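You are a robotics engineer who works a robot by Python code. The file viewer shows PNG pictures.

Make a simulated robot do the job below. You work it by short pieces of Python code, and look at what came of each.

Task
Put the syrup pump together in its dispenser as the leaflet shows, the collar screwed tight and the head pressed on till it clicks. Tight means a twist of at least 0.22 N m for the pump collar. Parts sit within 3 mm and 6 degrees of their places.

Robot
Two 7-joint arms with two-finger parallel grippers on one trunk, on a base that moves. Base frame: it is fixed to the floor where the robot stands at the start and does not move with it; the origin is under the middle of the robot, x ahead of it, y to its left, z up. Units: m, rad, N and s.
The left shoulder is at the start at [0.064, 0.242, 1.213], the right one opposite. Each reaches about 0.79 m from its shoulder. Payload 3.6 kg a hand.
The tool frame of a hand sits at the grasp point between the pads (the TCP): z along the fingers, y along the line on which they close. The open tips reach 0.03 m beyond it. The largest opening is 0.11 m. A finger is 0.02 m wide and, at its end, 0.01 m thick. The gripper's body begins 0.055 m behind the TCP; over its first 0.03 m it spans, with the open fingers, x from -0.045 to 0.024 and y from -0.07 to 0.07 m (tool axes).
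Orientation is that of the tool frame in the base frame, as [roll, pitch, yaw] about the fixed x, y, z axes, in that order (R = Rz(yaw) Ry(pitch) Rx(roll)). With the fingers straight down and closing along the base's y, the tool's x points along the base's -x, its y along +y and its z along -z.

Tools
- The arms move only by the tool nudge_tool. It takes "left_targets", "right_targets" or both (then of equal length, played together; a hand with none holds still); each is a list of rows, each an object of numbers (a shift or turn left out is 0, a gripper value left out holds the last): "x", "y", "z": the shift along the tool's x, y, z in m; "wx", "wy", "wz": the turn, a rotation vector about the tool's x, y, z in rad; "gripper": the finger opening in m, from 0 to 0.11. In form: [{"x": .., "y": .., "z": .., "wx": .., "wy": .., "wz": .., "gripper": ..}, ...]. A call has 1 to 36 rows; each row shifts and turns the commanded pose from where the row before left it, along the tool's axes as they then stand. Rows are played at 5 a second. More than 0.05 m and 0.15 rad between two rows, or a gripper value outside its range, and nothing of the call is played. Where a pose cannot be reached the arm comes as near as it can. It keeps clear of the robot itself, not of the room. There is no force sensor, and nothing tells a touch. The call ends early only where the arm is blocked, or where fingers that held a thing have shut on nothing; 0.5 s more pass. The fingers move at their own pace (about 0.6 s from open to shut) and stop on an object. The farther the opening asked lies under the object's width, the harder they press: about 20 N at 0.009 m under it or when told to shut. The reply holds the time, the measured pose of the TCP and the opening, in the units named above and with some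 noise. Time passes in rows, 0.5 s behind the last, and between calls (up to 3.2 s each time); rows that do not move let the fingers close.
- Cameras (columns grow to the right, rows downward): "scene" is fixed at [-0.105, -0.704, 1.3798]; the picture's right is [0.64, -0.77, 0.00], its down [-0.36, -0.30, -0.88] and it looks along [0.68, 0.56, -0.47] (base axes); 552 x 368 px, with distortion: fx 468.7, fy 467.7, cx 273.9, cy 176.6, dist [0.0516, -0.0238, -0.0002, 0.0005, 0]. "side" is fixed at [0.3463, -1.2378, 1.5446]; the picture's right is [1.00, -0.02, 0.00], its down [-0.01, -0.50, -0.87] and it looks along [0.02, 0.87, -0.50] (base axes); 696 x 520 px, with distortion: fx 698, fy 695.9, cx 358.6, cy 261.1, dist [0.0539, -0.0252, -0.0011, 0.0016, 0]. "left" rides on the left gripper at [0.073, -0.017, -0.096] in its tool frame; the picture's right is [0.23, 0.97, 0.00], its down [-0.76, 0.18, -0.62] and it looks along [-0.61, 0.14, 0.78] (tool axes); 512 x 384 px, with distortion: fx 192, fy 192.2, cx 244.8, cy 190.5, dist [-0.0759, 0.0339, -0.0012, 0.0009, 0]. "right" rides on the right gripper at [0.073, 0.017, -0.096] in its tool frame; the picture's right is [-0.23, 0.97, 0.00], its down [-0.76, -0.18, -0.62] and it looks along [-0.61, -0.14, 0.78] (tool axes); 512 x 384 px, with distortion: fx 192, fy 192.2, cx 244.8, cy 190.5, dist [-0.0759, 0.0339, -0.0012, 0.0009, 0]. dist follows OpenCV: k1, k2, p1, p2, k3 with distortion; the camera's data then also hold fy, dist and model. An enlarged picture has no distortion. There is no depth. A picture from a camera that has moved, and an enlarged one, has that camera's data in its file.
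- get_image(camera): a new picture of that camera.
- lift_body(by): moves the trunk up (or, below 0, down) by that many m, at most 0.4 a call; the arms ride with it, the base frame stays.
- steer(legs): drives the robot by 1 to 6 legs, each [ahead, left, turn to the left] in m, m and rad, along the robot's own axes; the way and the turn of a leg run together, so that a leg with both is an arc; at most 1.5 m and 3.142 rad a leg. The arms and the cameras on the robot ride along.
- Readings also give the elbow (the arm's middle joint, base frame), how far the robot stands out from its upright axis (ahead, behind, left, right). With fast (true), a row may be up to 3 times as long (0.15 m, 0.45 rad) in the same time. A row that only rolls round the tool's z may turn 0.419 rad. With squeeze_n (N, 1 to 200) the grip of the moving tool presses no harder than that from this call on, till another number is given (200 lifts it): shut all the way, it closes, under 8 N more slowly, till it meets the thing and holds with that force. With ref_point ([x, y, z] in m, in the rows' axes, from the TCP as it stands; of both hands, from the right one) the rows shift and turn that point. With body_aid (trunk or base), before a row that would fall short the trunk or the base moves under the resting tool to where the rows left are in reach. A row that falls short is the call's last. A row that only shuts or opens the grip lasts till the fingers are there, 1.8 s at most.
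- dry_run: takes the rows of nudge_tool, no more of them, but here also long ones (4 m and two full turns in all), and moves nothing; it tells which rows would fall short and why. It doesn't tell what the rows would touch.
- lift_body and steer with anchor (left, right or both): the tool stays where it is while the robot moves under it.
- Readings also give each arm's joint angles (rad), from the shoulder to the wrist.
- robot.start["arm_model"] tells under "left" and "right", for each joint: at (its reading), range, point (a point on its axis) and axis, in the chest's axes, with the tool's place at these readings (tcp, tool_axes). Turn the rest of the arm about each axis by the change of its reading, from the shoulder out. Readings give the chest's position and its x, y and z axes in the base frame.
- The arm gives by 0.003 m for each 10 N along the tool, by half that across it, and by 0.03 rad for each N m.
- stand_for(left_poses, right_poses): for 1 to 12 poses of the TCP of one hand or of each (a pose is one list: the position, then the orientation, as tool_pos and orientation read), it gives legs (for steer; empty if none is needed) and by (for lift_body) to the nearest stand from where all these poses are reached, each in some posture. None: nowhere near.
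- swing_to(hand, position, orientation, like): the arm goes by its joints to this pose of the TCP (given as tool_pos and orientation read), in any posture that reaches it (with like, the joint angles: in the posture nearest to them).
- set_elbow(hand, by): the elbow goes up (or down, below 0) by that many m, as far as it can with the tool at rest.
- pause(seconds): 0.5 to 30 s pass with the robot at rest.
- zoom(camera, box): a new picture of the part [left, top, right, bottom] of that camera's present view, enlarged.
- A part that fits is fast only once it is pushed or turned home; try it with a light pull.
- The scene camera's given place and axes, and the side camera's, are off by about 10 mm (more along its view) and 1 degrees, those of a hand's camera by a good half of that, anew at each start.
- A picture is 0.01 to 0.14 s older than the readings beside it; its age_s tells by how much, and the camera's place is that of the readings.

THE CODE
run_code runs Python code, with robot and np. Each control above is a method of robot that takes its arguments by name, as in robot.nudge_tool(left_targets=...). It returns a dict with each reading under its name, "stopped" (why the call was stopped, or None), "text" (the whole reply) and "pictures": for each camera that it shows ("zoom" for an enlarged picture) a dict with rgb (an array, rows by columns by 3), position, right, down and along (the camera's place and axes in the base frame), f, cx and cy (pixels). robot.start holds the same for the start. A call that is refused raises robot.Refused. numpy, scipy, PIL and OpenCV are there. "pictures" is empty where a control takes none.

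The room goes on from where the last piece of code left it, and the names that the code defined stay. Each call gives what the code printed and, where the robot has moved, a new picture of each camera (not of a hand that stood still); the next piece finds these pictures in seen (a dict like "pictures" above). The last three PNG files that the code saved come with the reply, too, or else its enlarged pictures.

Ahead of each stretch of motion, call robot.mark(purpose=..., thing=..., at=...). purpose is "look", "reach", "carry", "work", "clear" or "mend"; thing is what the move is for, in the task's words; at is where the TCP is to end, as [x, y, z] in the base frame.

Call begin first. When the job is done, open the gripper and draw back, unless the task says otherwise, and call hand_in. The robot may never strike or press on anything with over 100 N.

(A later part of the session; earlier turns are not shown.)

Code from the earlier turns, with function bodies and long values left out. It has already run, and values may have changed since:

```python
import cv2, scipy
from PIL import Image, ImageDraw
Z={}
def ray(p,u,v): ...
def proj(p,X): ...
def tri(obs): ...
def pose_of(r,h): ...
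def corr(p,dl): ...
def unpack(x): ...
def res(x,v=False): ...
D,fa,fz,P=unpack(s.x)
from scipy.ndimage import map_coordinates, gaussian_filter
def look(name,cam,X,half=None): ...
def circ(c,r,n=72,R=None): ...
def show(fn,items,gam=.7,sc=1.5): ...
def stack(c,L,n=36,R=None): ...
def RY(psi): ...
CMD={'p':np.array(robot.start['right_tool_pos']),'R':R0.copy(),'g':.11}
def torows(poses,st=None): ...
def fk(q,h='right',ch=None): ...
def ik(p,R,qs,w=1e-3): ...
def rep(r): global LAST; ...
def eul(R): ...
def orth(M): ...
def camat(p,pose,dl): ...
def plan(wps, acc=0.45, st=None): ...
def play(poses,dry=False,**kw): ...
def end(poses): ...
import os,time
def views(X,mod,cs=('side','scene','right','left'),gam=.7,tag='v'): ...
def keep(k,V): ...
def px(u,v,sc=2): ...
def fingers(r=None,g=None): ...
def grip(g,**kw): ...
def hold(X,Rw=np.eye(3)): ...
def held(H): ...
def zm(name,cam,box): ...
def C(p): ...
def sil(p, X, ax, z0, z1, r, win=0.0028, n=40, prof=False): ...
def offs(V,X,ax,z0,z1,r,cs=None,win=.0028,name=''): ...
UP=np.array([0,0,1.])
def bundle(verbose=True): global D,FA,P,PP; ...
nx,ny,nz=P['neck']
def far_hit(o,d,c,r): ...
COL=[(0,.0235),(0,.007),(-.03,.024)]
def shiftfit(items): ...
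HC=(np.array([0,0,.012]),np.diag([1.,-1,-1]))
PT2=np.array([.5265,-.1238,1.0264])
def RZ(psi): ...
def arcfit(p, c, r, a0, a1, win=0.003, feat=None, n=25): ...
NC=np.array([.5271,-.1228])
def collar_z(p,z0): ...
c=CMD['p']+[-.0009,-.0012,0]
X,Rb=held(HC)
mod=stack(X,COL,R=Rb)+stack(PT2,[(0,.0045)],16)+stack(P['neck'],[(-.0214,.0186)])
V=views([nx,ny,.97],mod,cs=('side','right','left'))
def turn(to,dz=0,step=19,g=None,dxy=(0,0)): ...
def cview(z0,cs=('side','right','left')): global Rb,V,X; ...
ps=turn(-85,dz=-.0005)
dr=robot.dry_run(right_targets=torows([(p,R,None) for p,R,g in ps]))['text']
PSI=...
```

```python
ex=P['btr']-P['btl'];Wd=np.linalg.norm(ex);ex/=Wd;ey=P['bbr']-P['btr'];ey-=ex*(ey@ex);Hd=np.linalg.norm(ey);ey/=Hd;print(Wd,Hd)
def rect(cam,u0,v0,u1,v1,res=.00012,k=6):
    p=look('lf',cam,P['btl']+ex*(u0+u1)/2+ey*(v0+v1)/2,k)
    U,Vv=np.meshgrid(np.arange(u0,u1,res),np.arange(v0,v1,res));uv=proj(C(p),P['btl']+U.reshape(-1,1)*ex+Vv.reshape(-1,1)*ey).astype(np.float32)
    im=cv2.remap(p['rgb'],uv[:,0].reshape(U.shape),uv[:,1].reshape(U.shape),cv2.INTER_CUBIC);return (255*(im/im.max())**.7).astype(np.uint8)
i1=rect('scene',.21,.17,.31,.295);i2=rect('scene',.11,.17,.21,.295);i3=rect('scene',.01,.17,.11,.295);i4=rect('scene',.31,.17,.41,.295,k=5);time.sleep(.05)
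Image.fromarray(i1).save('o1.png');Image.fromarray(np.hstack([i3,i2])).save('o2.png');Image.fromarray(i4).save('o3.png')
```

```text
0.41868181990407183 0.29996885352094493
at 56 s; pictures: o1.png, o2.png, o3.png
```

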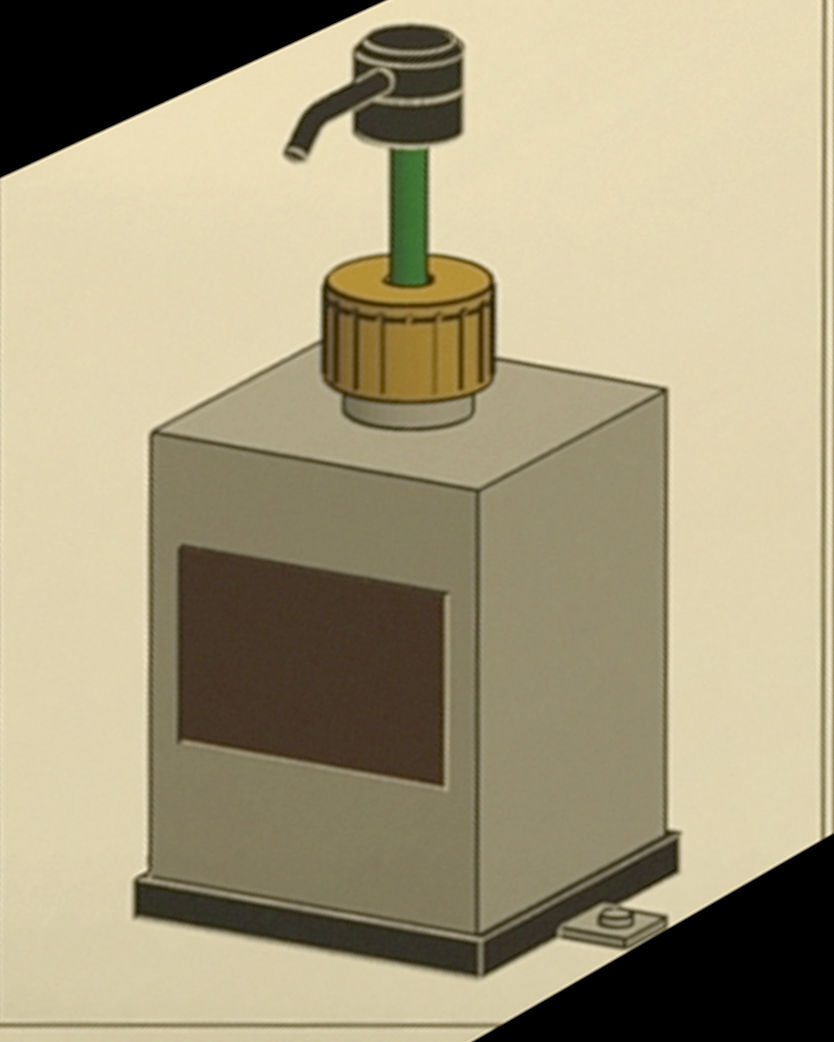

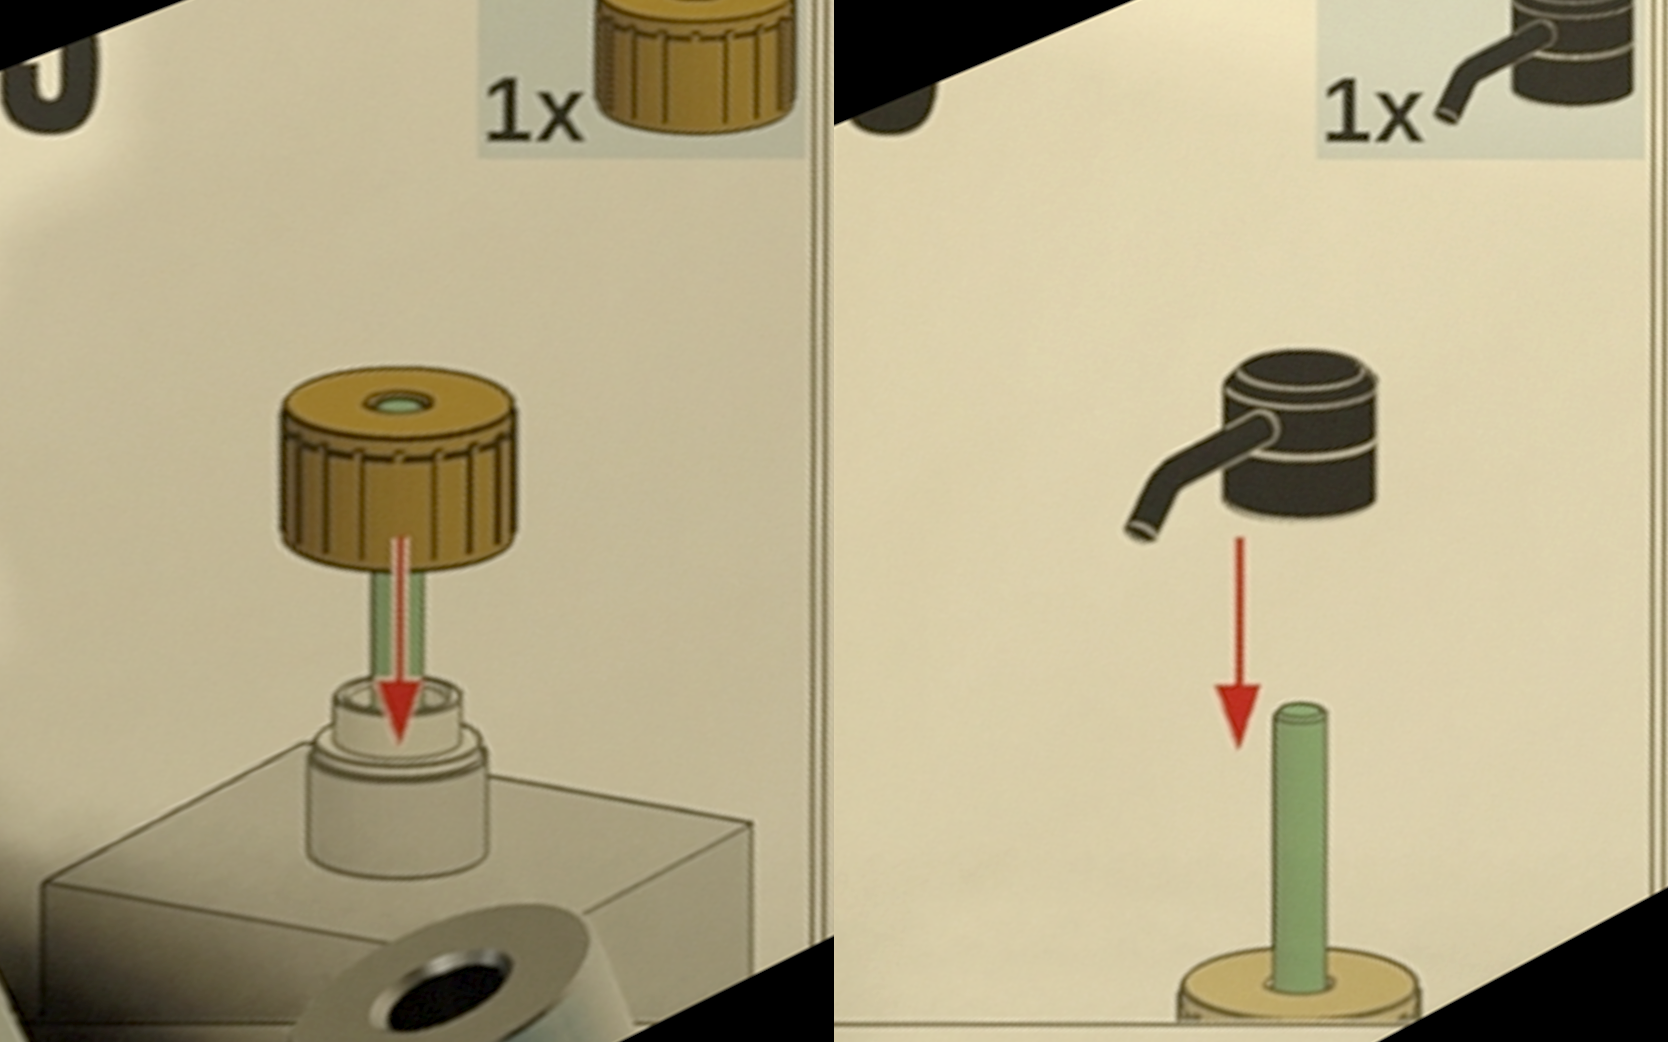

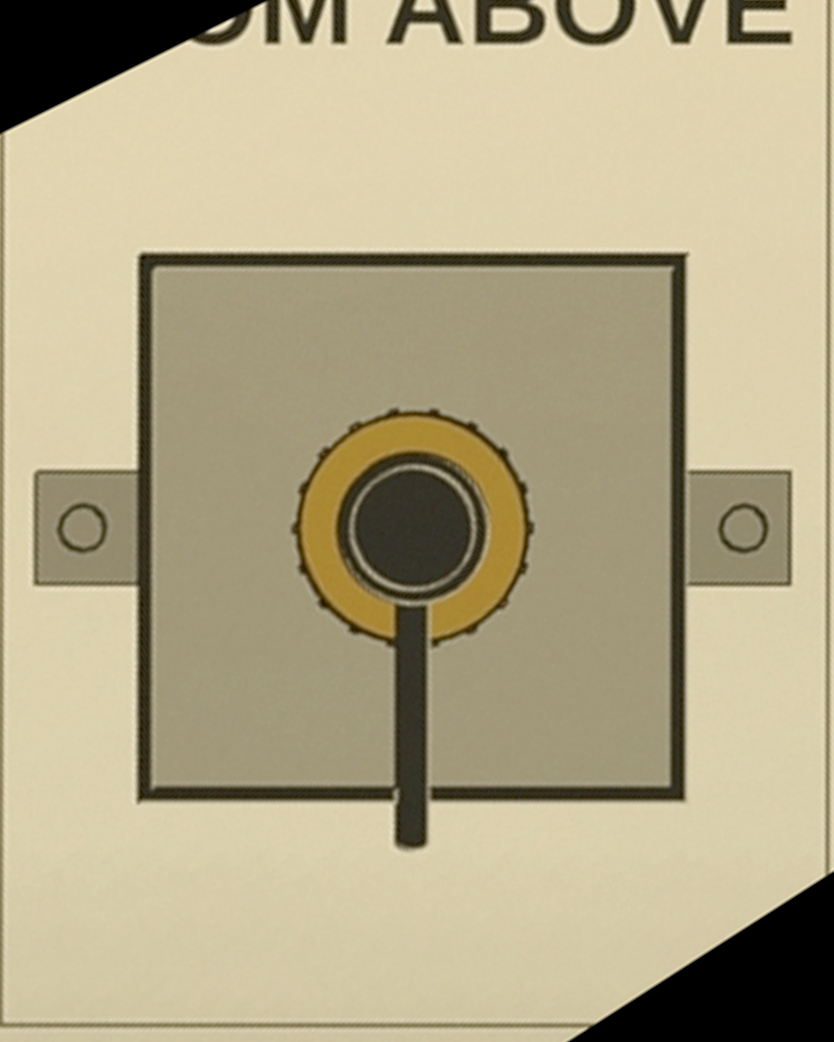

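```python
for top in (275,285,300):
    a=np.linspace(-85,top,18)[1:];b=np.linspace(top,-105,20)[1:]
    print(top,robot.dry_run(right_targets=torows([(CMD['p'],RZ(x),None) for x in np.r_[a,b]]))['text'])
```

```text
275 every row is in reach
285 every row is in reach
300 right hand would fall short: row 17 (row 17: joint 6, 7 at its end (1 is at the shoulder); short by 0.001 m and 0.122 rad; another posture of the arm reaches the last pose; with body_aid the robot looks for a place from which the rows are in reach)
at 56 s; pictures: scene, side
```

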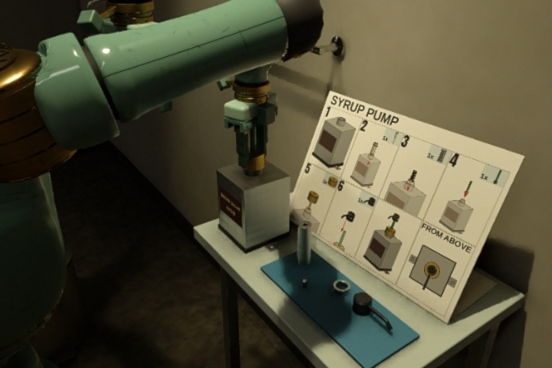

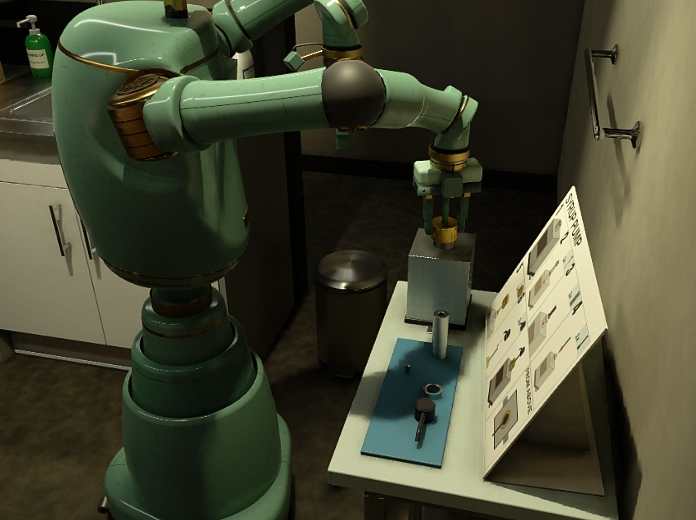

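```python
robot.mark(purpose='work',thing='pump collar',at=[float(nx),float(ny),.982])
play([(CMD['p'],CMD['R'],.066)]+turn(275,dz=.0015,step=22.6,g=.066));PSI=275.
cview(.974,cs=('side','right','left'));
```

```text
17 rows
t 60.4 stopped None | pos [ 0.5267 -0.1225  0.9826] cmd [ 0.5274 -0.123   0.9855] d mm [-0.7  0.5 -2.9] drot(base) [0.0019 0.0078 0.0049] grip 0.0656
  q [1.281, 0.387, -1.065, 1.501, 2.035, -2.361, -2.967] chest [0.0456, -0.0002, 1.2126] left [0.3464, -0.0395, 1.1341] base [-0.0018, 0.0026, 0.001]
[ 0.5267 -0.1225  0.9706] [ 0.0039 -0.0027  1.    ] ["right joints allow a turn about the tool's z of: [6.283, -0.175]"]
  collar bottom [0.9439 0.944  0.9439] top [0.9739 0.9739]
at 60 s; pictures: scene, right, side, o1.png, o3.png
```

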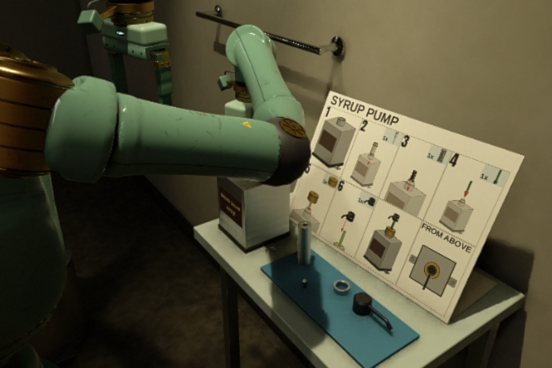

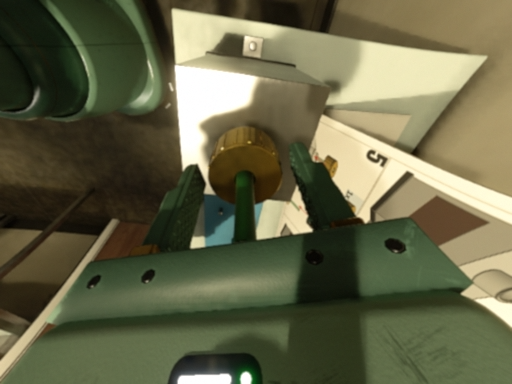

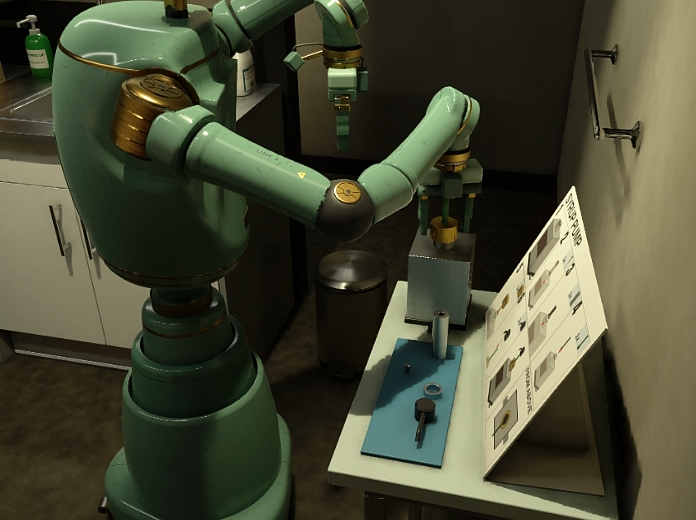

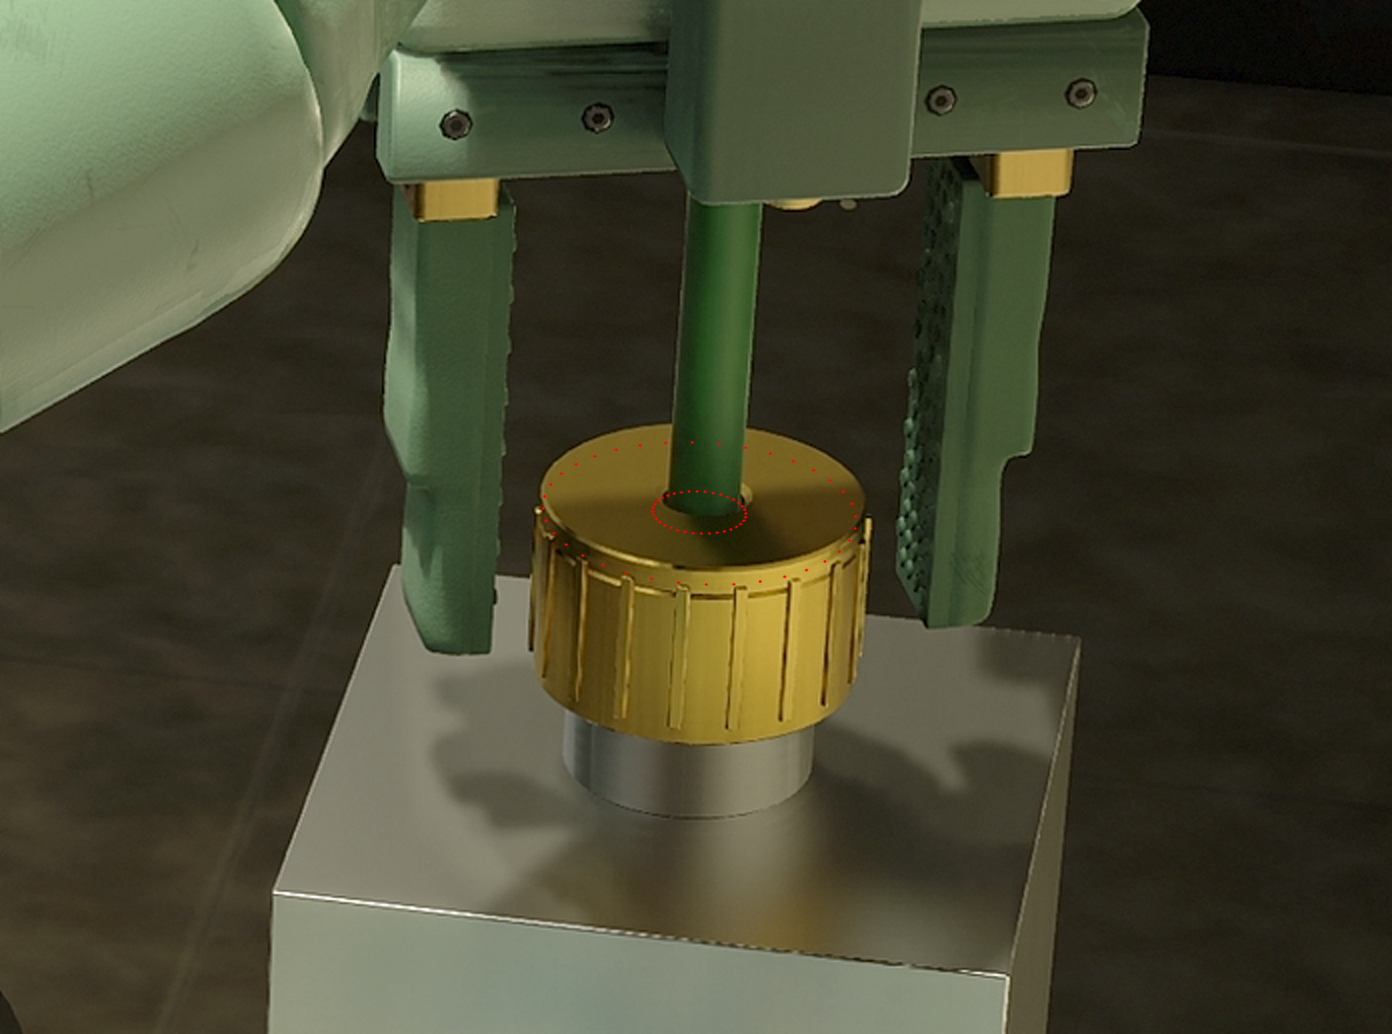

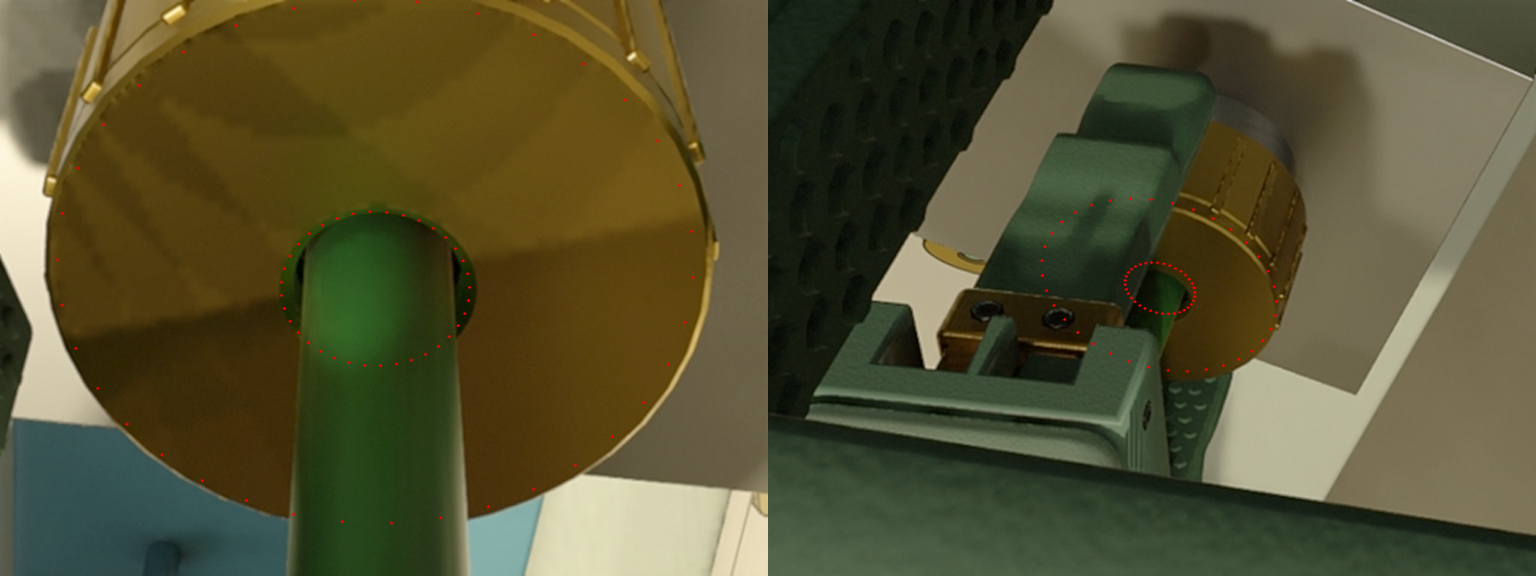

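```python
play([(CMD['p'],CMD['R'],0.)]+turn(-95,dz=-.0034,step=20.6,g=0.,dxy=(0,-.0003)),squeeze_n=14);PSI=-95.
HC=(np.array([0,0,.0108]),HC[1])
cview(.971,cs=('side','right','left'));
```

```text
19 rows
t 65.3 stopped None | pos [ 0.5264 -0.1216  0.9806] cmd [ 0.5274 -0.1233  0.9821] d mm [-1.   1.7 -1.5] drot(base) [ 0.0001  0.0033 -0.0025] grip 0.0491
  q [2.0, 0.356, -2.164, 1.504, 2.292, -1.328, 3.016] chest [0.0458, 0.0002, 1.212] left [0.3464, -0.0392, 1.1339] base [-0.0018, 0.0026, 0.001]
[ 0.5264 -0.1216  0.9698] [-0.0007 -0.0009  1.    ] ["right joints allow a turn about the tool's z of: [0.175, -6.283]"]
  collar bottom [0.9408 0.9409 0.9408] top [0.9708 0.9708]
at 65 s; pictures: scene, right, side, o1.png, o3.png
```

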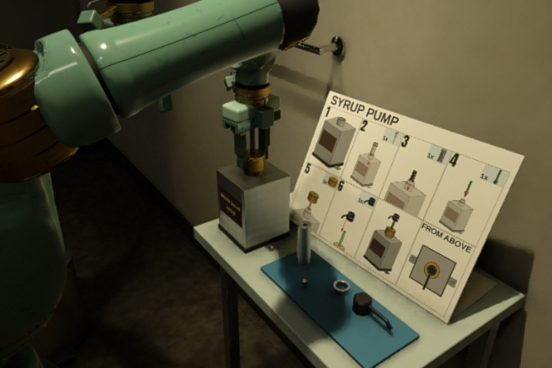

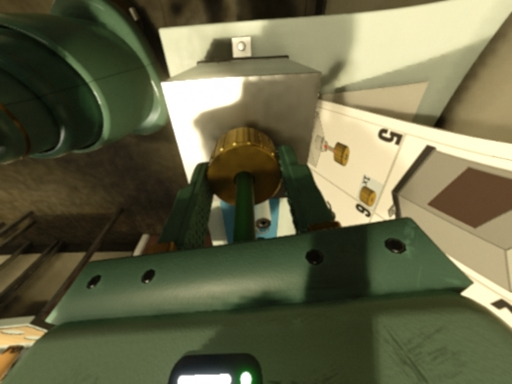

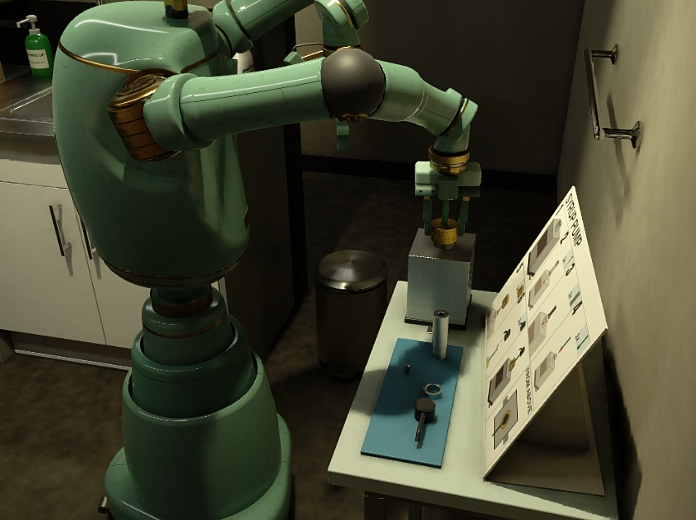

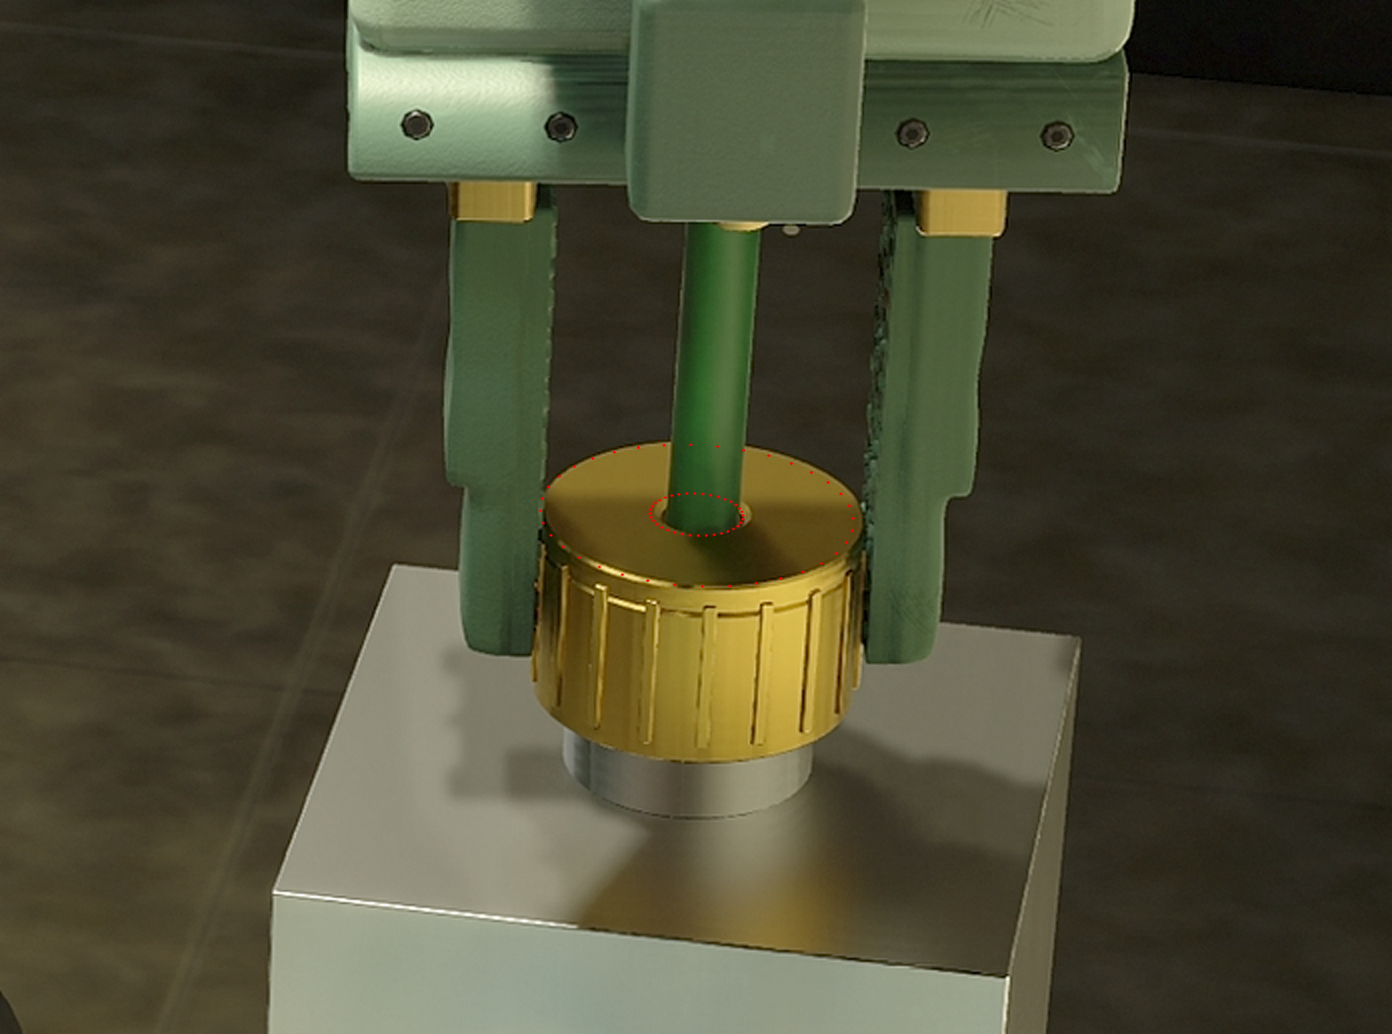

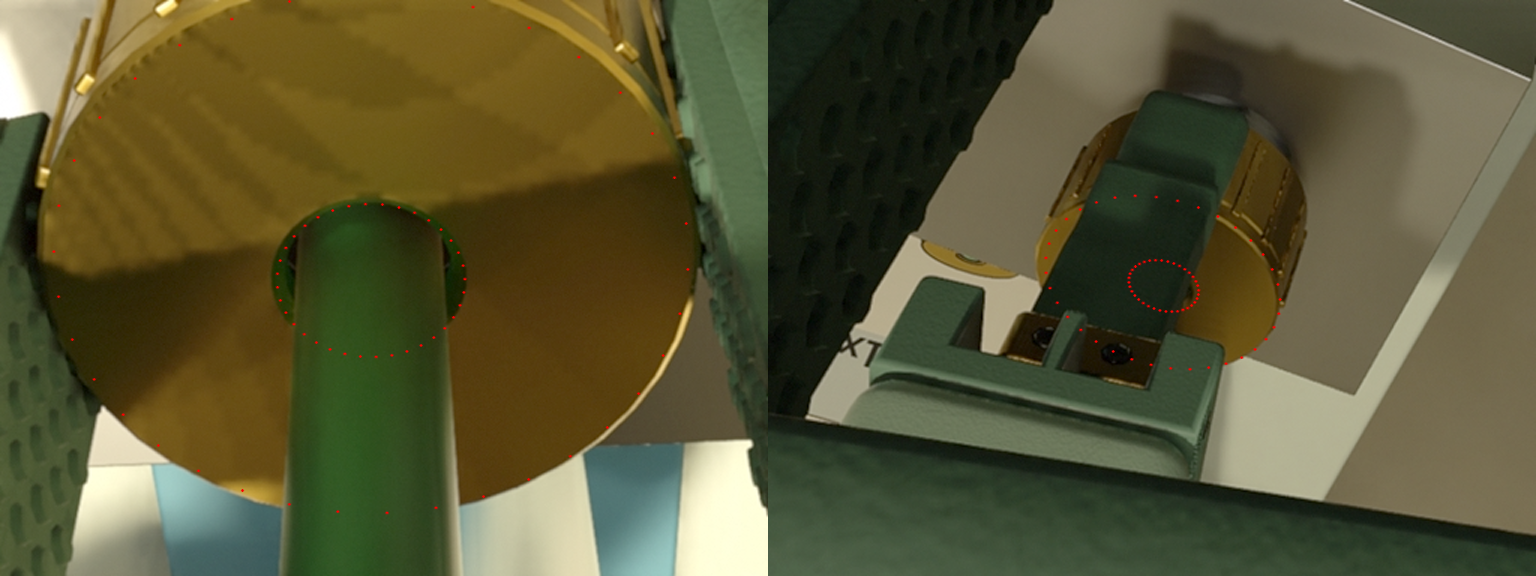

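```python
play([(CMD['p'],CMD['R'],.066)]+turn(280,dz=.0012,step=22.6,g=.066));PSI=280.
def ribphase(z0,tag='rb'):
    # rib angle in the hand's frame (hand camera) and in the room (side camera), mod 20 degrees
    out=[]
    t,R=pose_of(LAST,'right')
    for cam in('right','side'):
        c=(t+R@HC[0]) if cam=='right' else np.array([*NC,z0])
        p=look(tag+cam,cam,c-[0,0,.012]+(R[:,0]*.015 if cam=='right' else 0),5 if cam=='right' else 6);q=C(p);az=np.degrees(np.arctan2(*(q['position']-c)[1::-1]))
        a=az+np.arange(-30,30,.1);im=p['rgb'].astype(float).sum(2);acc=0
        for dz in np.linspace(-.008,-.024,25):
            uv=proj(q,c+np.stack([.0245*np.cos(np.radians(a)),.0245*np.sin(np.radians(a)),0*a+dz],1));acc=acc+map_coordinates(im,[uv[:,1],uv[:,0]],order=1,mode='nearest')
        g=np.abs(scipy.ndimage.gaussian_filter1d(np.log(acc),3,order=1))
        ref=np.degrees(np.arctan2(R[1,0],R[0,0])) if cam=='right' else 0
        out.append(round(float(np.degrees(np.angle((g*np.exp(1j*np.radians(18*(a-ref)))).sum()))/18%20),1))
    print('  rib phase hand, room',out);return out
ribphase(.9708)
play([(CMD['p'],CMD['R'],0.)]+turn(-10,dz=-.0026,step=20.8,g=0.),squeeze_n=14);PSI=-10.
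ribphase(.9684)
cview(.9684,cs=('side','right'));
```

```text
18 rows
t 69.9 stopped None | pos [ 0.5274 -0.1221  0.9829] cmd [ 0.5274 -0.1233  0.9833] d mm [ 0.   1.2 -0.4] drot(base) [-0.0013  0.0066  0.0027] grip 0.0657
  q [1.229, 0.358, -0.984, 1.501, 2.033, -2.461, -3.011] chest [0.0456, -0.0003, 1.2127] left [0.3463, -0.0396, 1.1342] base [-0.0018, 0.0026, 0.001]
  rib phase hand, room [4.9, 4.7]
15 rows
t 74.1 stopped None | pos [ 0.528  -0.122   0.9797] cmd [ 0.5274 -0.1233  0.9807] d mm [ 0.6  1.3 -1. ] drot(base) [ 0.0012  0.0006 -0.0021] grip 0.0471
  q [1.751, 0.45, -1.787, 1.501, 2.129, -1.651, 1.712] chest [0.0462, 0.0003, 1.2133] left [0.3469, -0.0382, 1.135] base [-0.0018, 0.0026, 0.001]
  rib phase hand, room [5.3, 14.7]
[ 0.528  -0.122   0.9689] [-0.0034 -0.002   1.    ] ["right joints allow a turn about the tool's z of: [1.745, -5.236]"]
  collar bottom [0.9384 0.9385 0.9384] top [0.9684 0.9684]
at 74 s; pictures: scene, right, side, o1.png, o3.png
```

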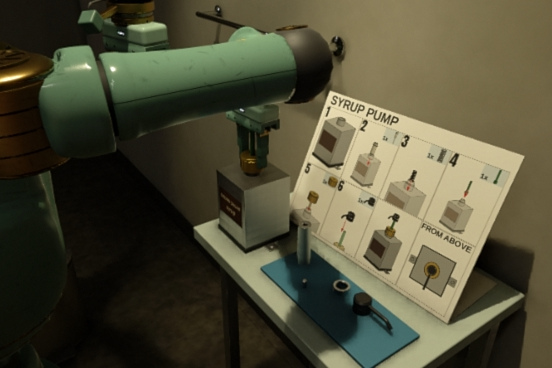

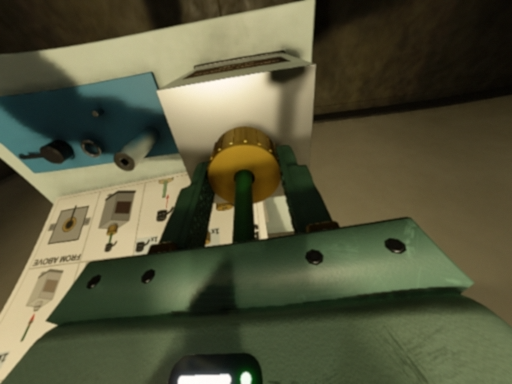

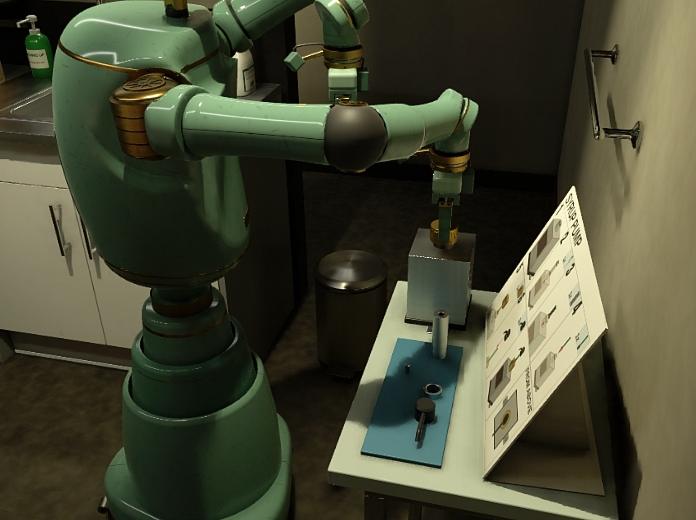

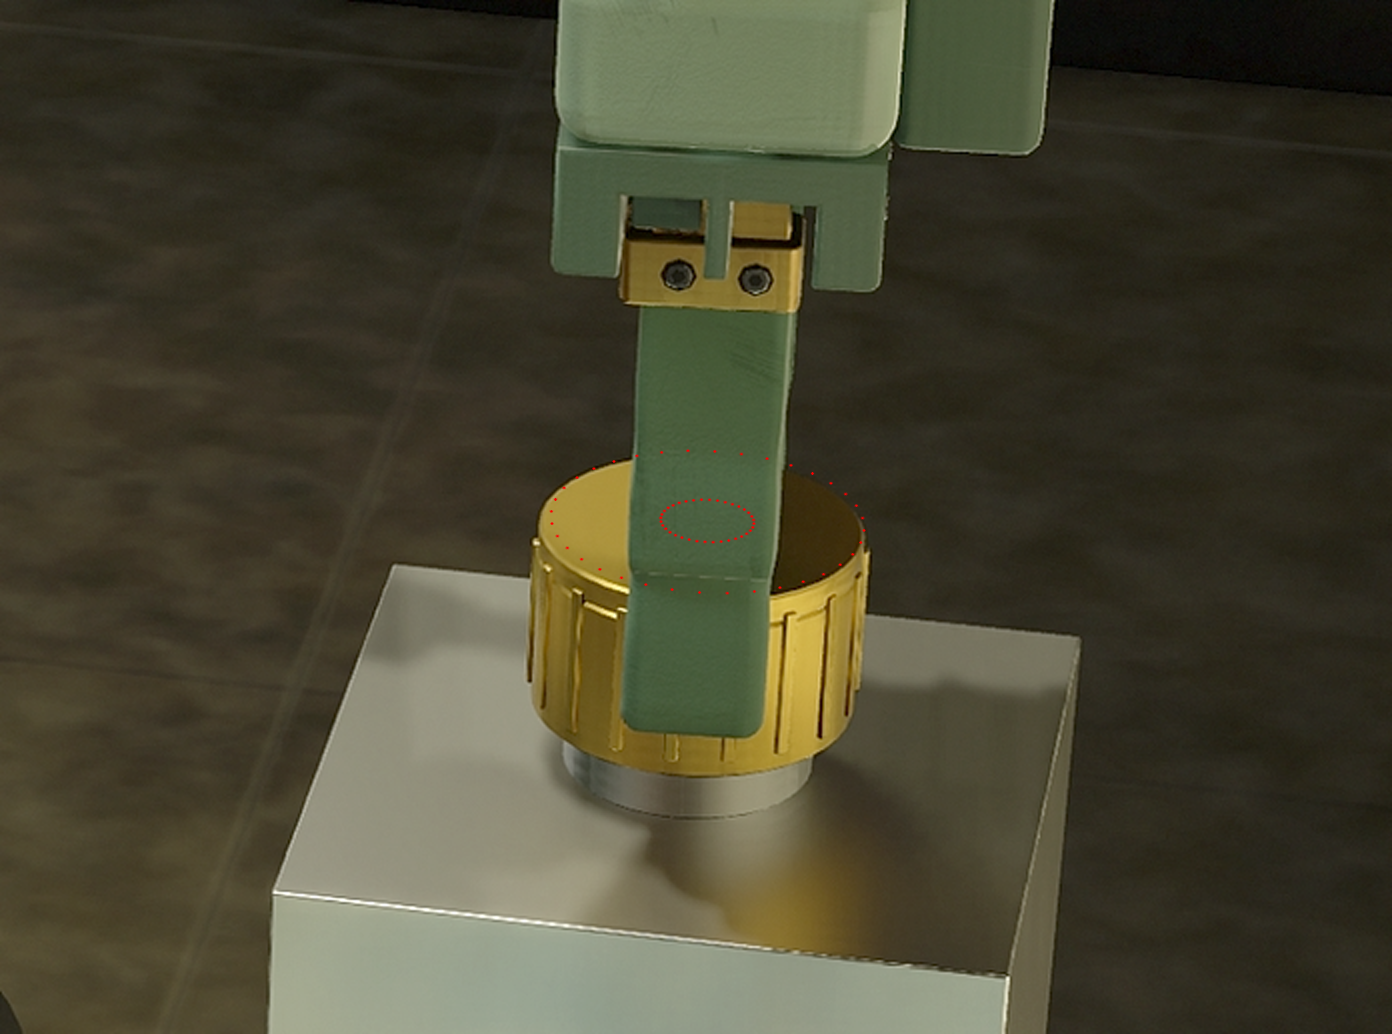

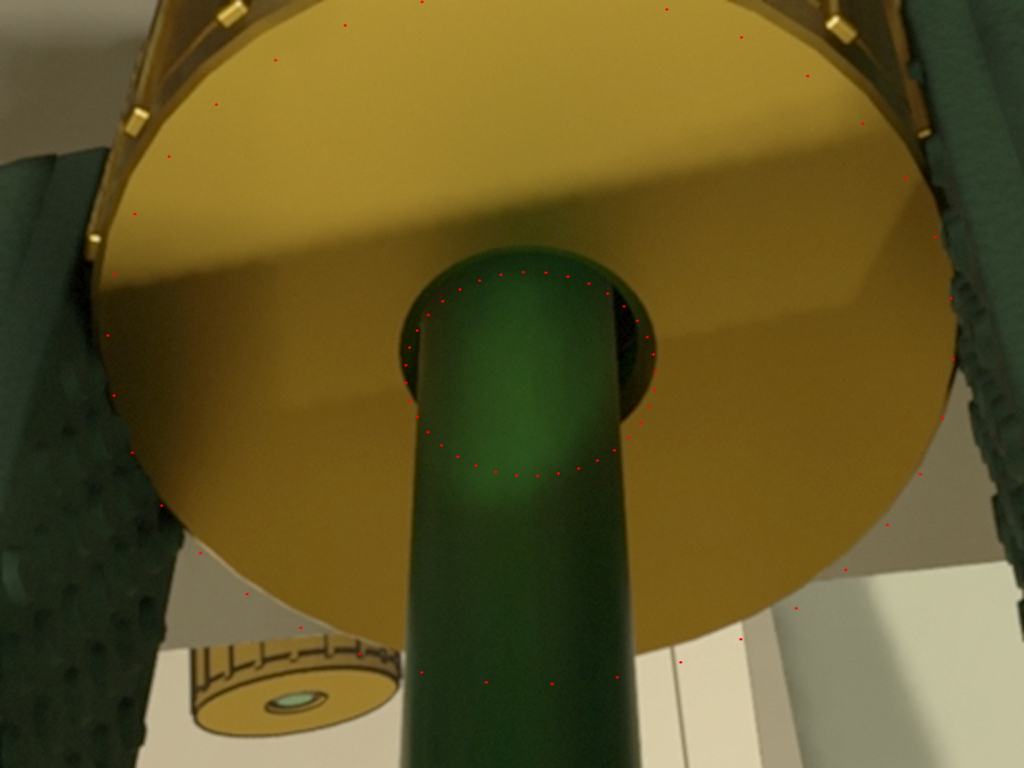

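```python
ph0=5.3
for to in (-53,-98):
    play(turn(to,dz=-.0003,step=11));PSI=float(to)
    ph=ribphase(.968)
    collar_z(Z['rbside'],.968)
    if LAST['stopped'] or abs((ph[0]-ph0+10)%20-10)>1.5:break
cview(.968,cs=('side','right'));
```

```text
4 rows
t 75.2 stopped None | pos [ 0.5276 -0.1225  0.9793] cmd [ 0.5274 -0.1233  0.9804] d mm [ 0.2  0.8 -1.1] drot(base) [ 0.0004 -0.0009 -0.0026] grip 0.0471
  q [1.831, 0.428, -1.911, 1.499, 2.169, -1.545, 2.41] chest [0.0446, -0.0001, 1.2141] left [0.3461, -0.0384, 1.1349] base [-0.0018, 0.0026, 0.001]
  rib phase hand, room [5.0, 12.1]
  collar bottom [0.938  0.9381 0.938 ] top [0.968  0.9678]
5 rows
t 76.6 stopped None | pos [ 0.5286 -0.1221  0.9778] cmd [ 0.5274 -0.1233  0.9801] d mm [ 1.2  1.2 -2.3] drot(base) [0.0031 0.0029 0.0058] grip 0.0472
  q [2.044, 0.321, -2.253, 1.501, 2.34, -1.248, 3.004] chest [0.0451, 0.0001, 1.2138] left [0.3466, -0.0382, 1.1344] base [-0.0018, 0.0026, 0.001]
  rib phase hand, room [6.0, 7.6]
  collar bottom [0.9377 0.9378 0.9376] top [0.9676 0.9677]
[ 0.5286 -0.1221  0.967 ] [-0.0011 -0.0039  1.    ] ["right joints allow a turn about the tool's z of: [0.175, -6.283]"]
  collar bottom [0.9377 0.9378 0.9376] top [0.9677 0.9677]
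at 77 s; pictures: scene, right, side, o1.png, o3.png
```

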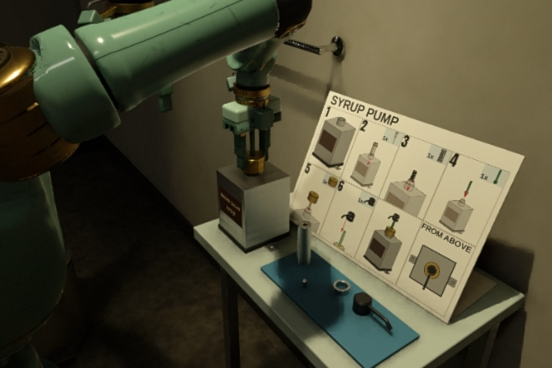

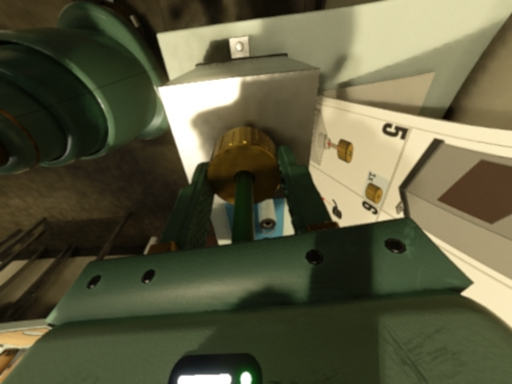

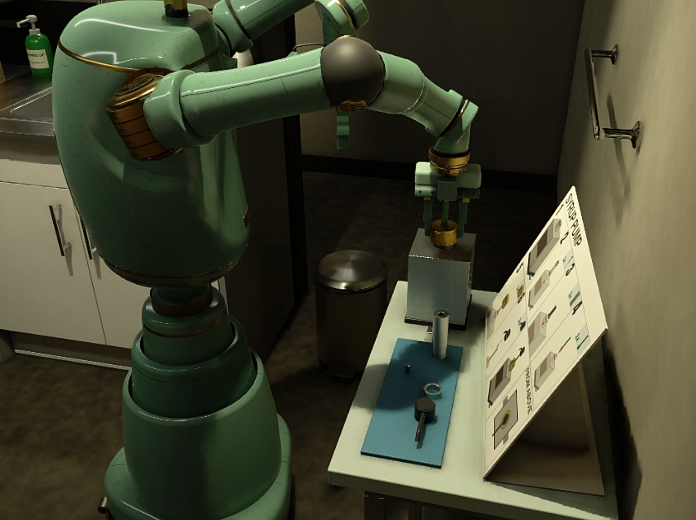

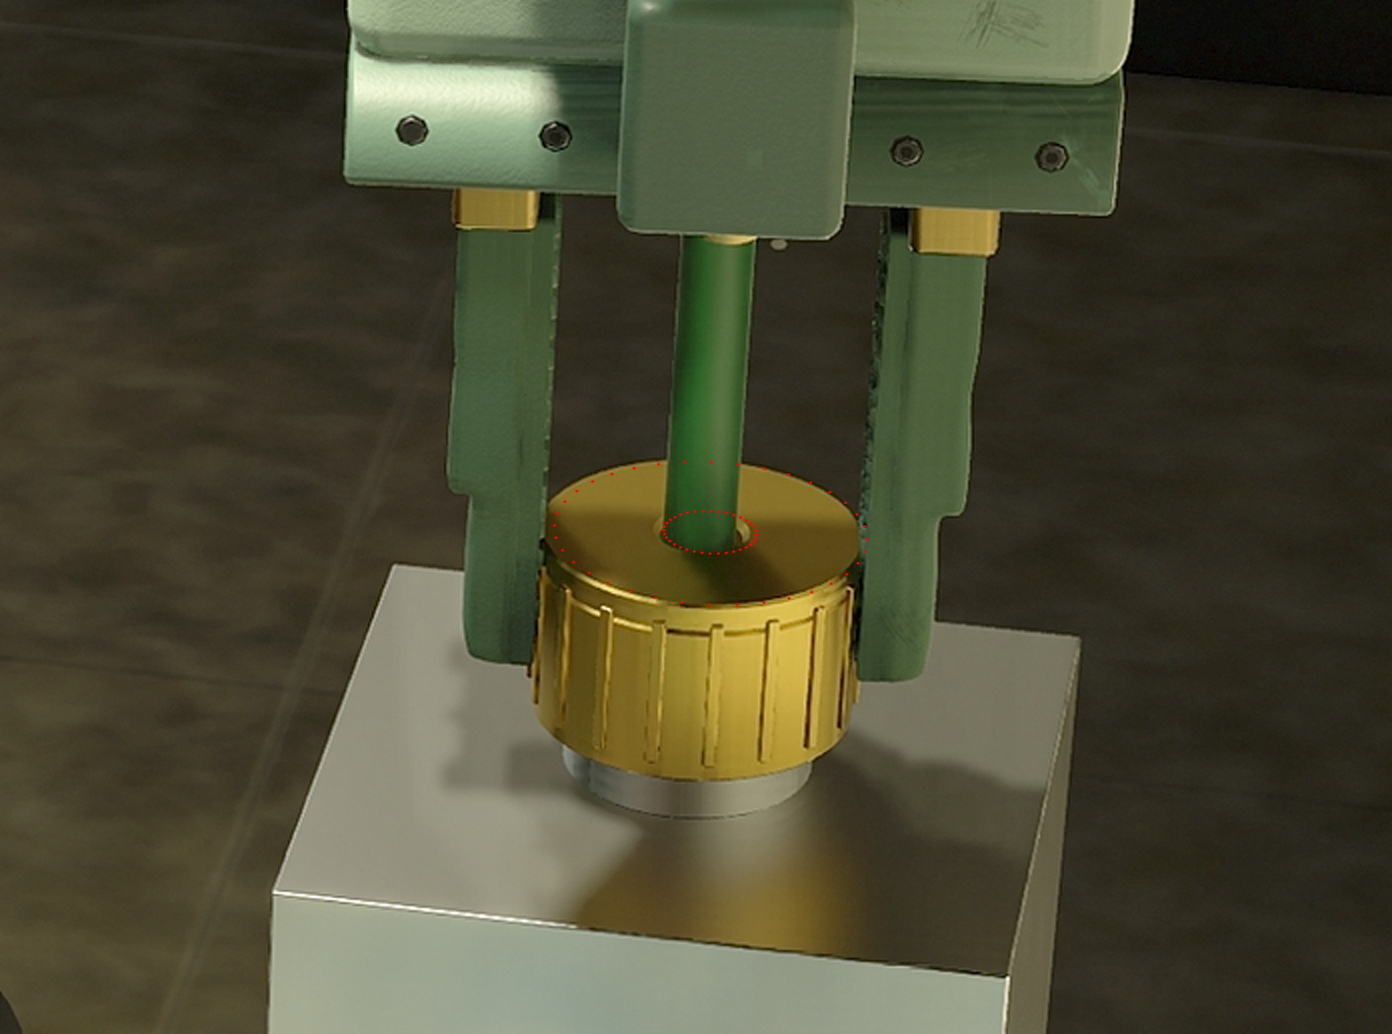

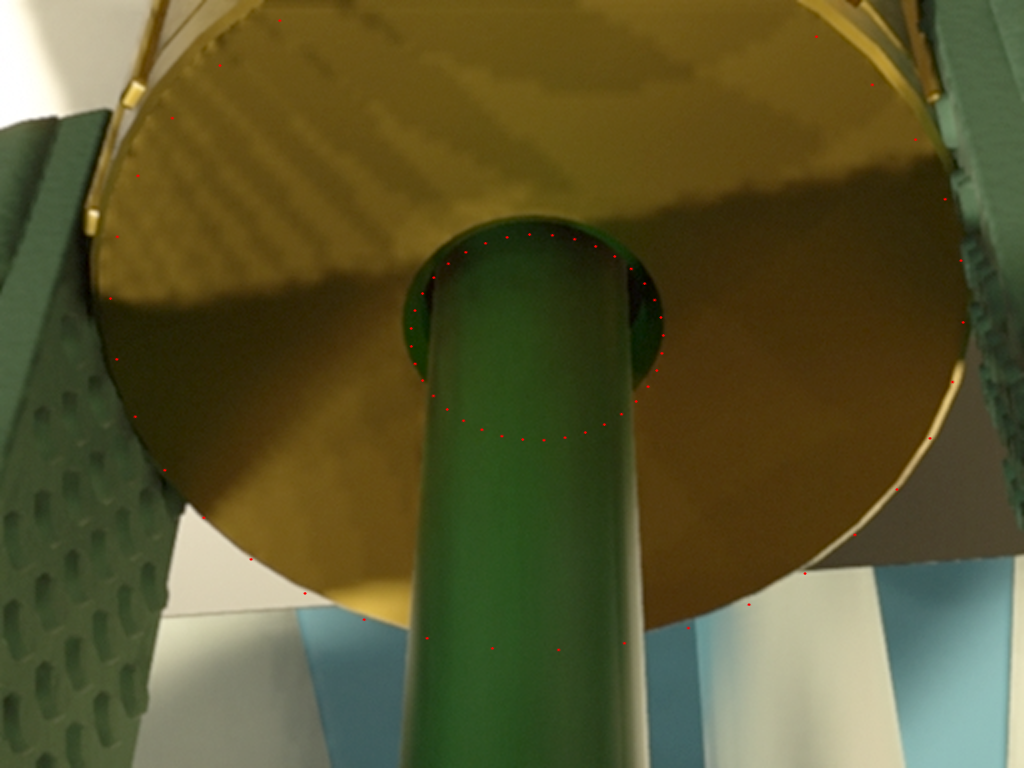

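```python
play([(CMD['p'],CMD['R'],.066)]+turn(130,dz=.0003,step=22.9,g=.066,dxy=(-.0003,0)));PSI=130.
ph=ribphase(.9677)
cview(.9677,cs=('side','right','left'));
```

```text
11 rows
t 79.5 stopped None | pos [ 0.5283 -0.1224  0.9786] cmd [ 0.5271 -0.1233  0.9804] d mm [ 1.2  0.9 -1.8] drot(base) [0.0013 0.0092 0.0047] grip 0.0661
  q [1.585, 0.466, -1.546, 1.499, 2.072, -1.866, -0.646] chest [0.0448, -0.0002, 1.2141] left [0.3463, -0.0385, 1.1349] base [-0.0018, 0.0026, 0.001]
  rib phase hand, room [1.4, 7.8]
[ 0.5282 -0.1224  0.9678] [ 0.0052 -0.0021  1.    ] ["right joints allow a turn about the tool's z of: [4.189, -2.793]"]
  collar bottom [0.9377 0.9378 0.9377] top [0.9677 0.9677]
at 79 s; pictures: scene, right, side, o1.png, o3.png
```

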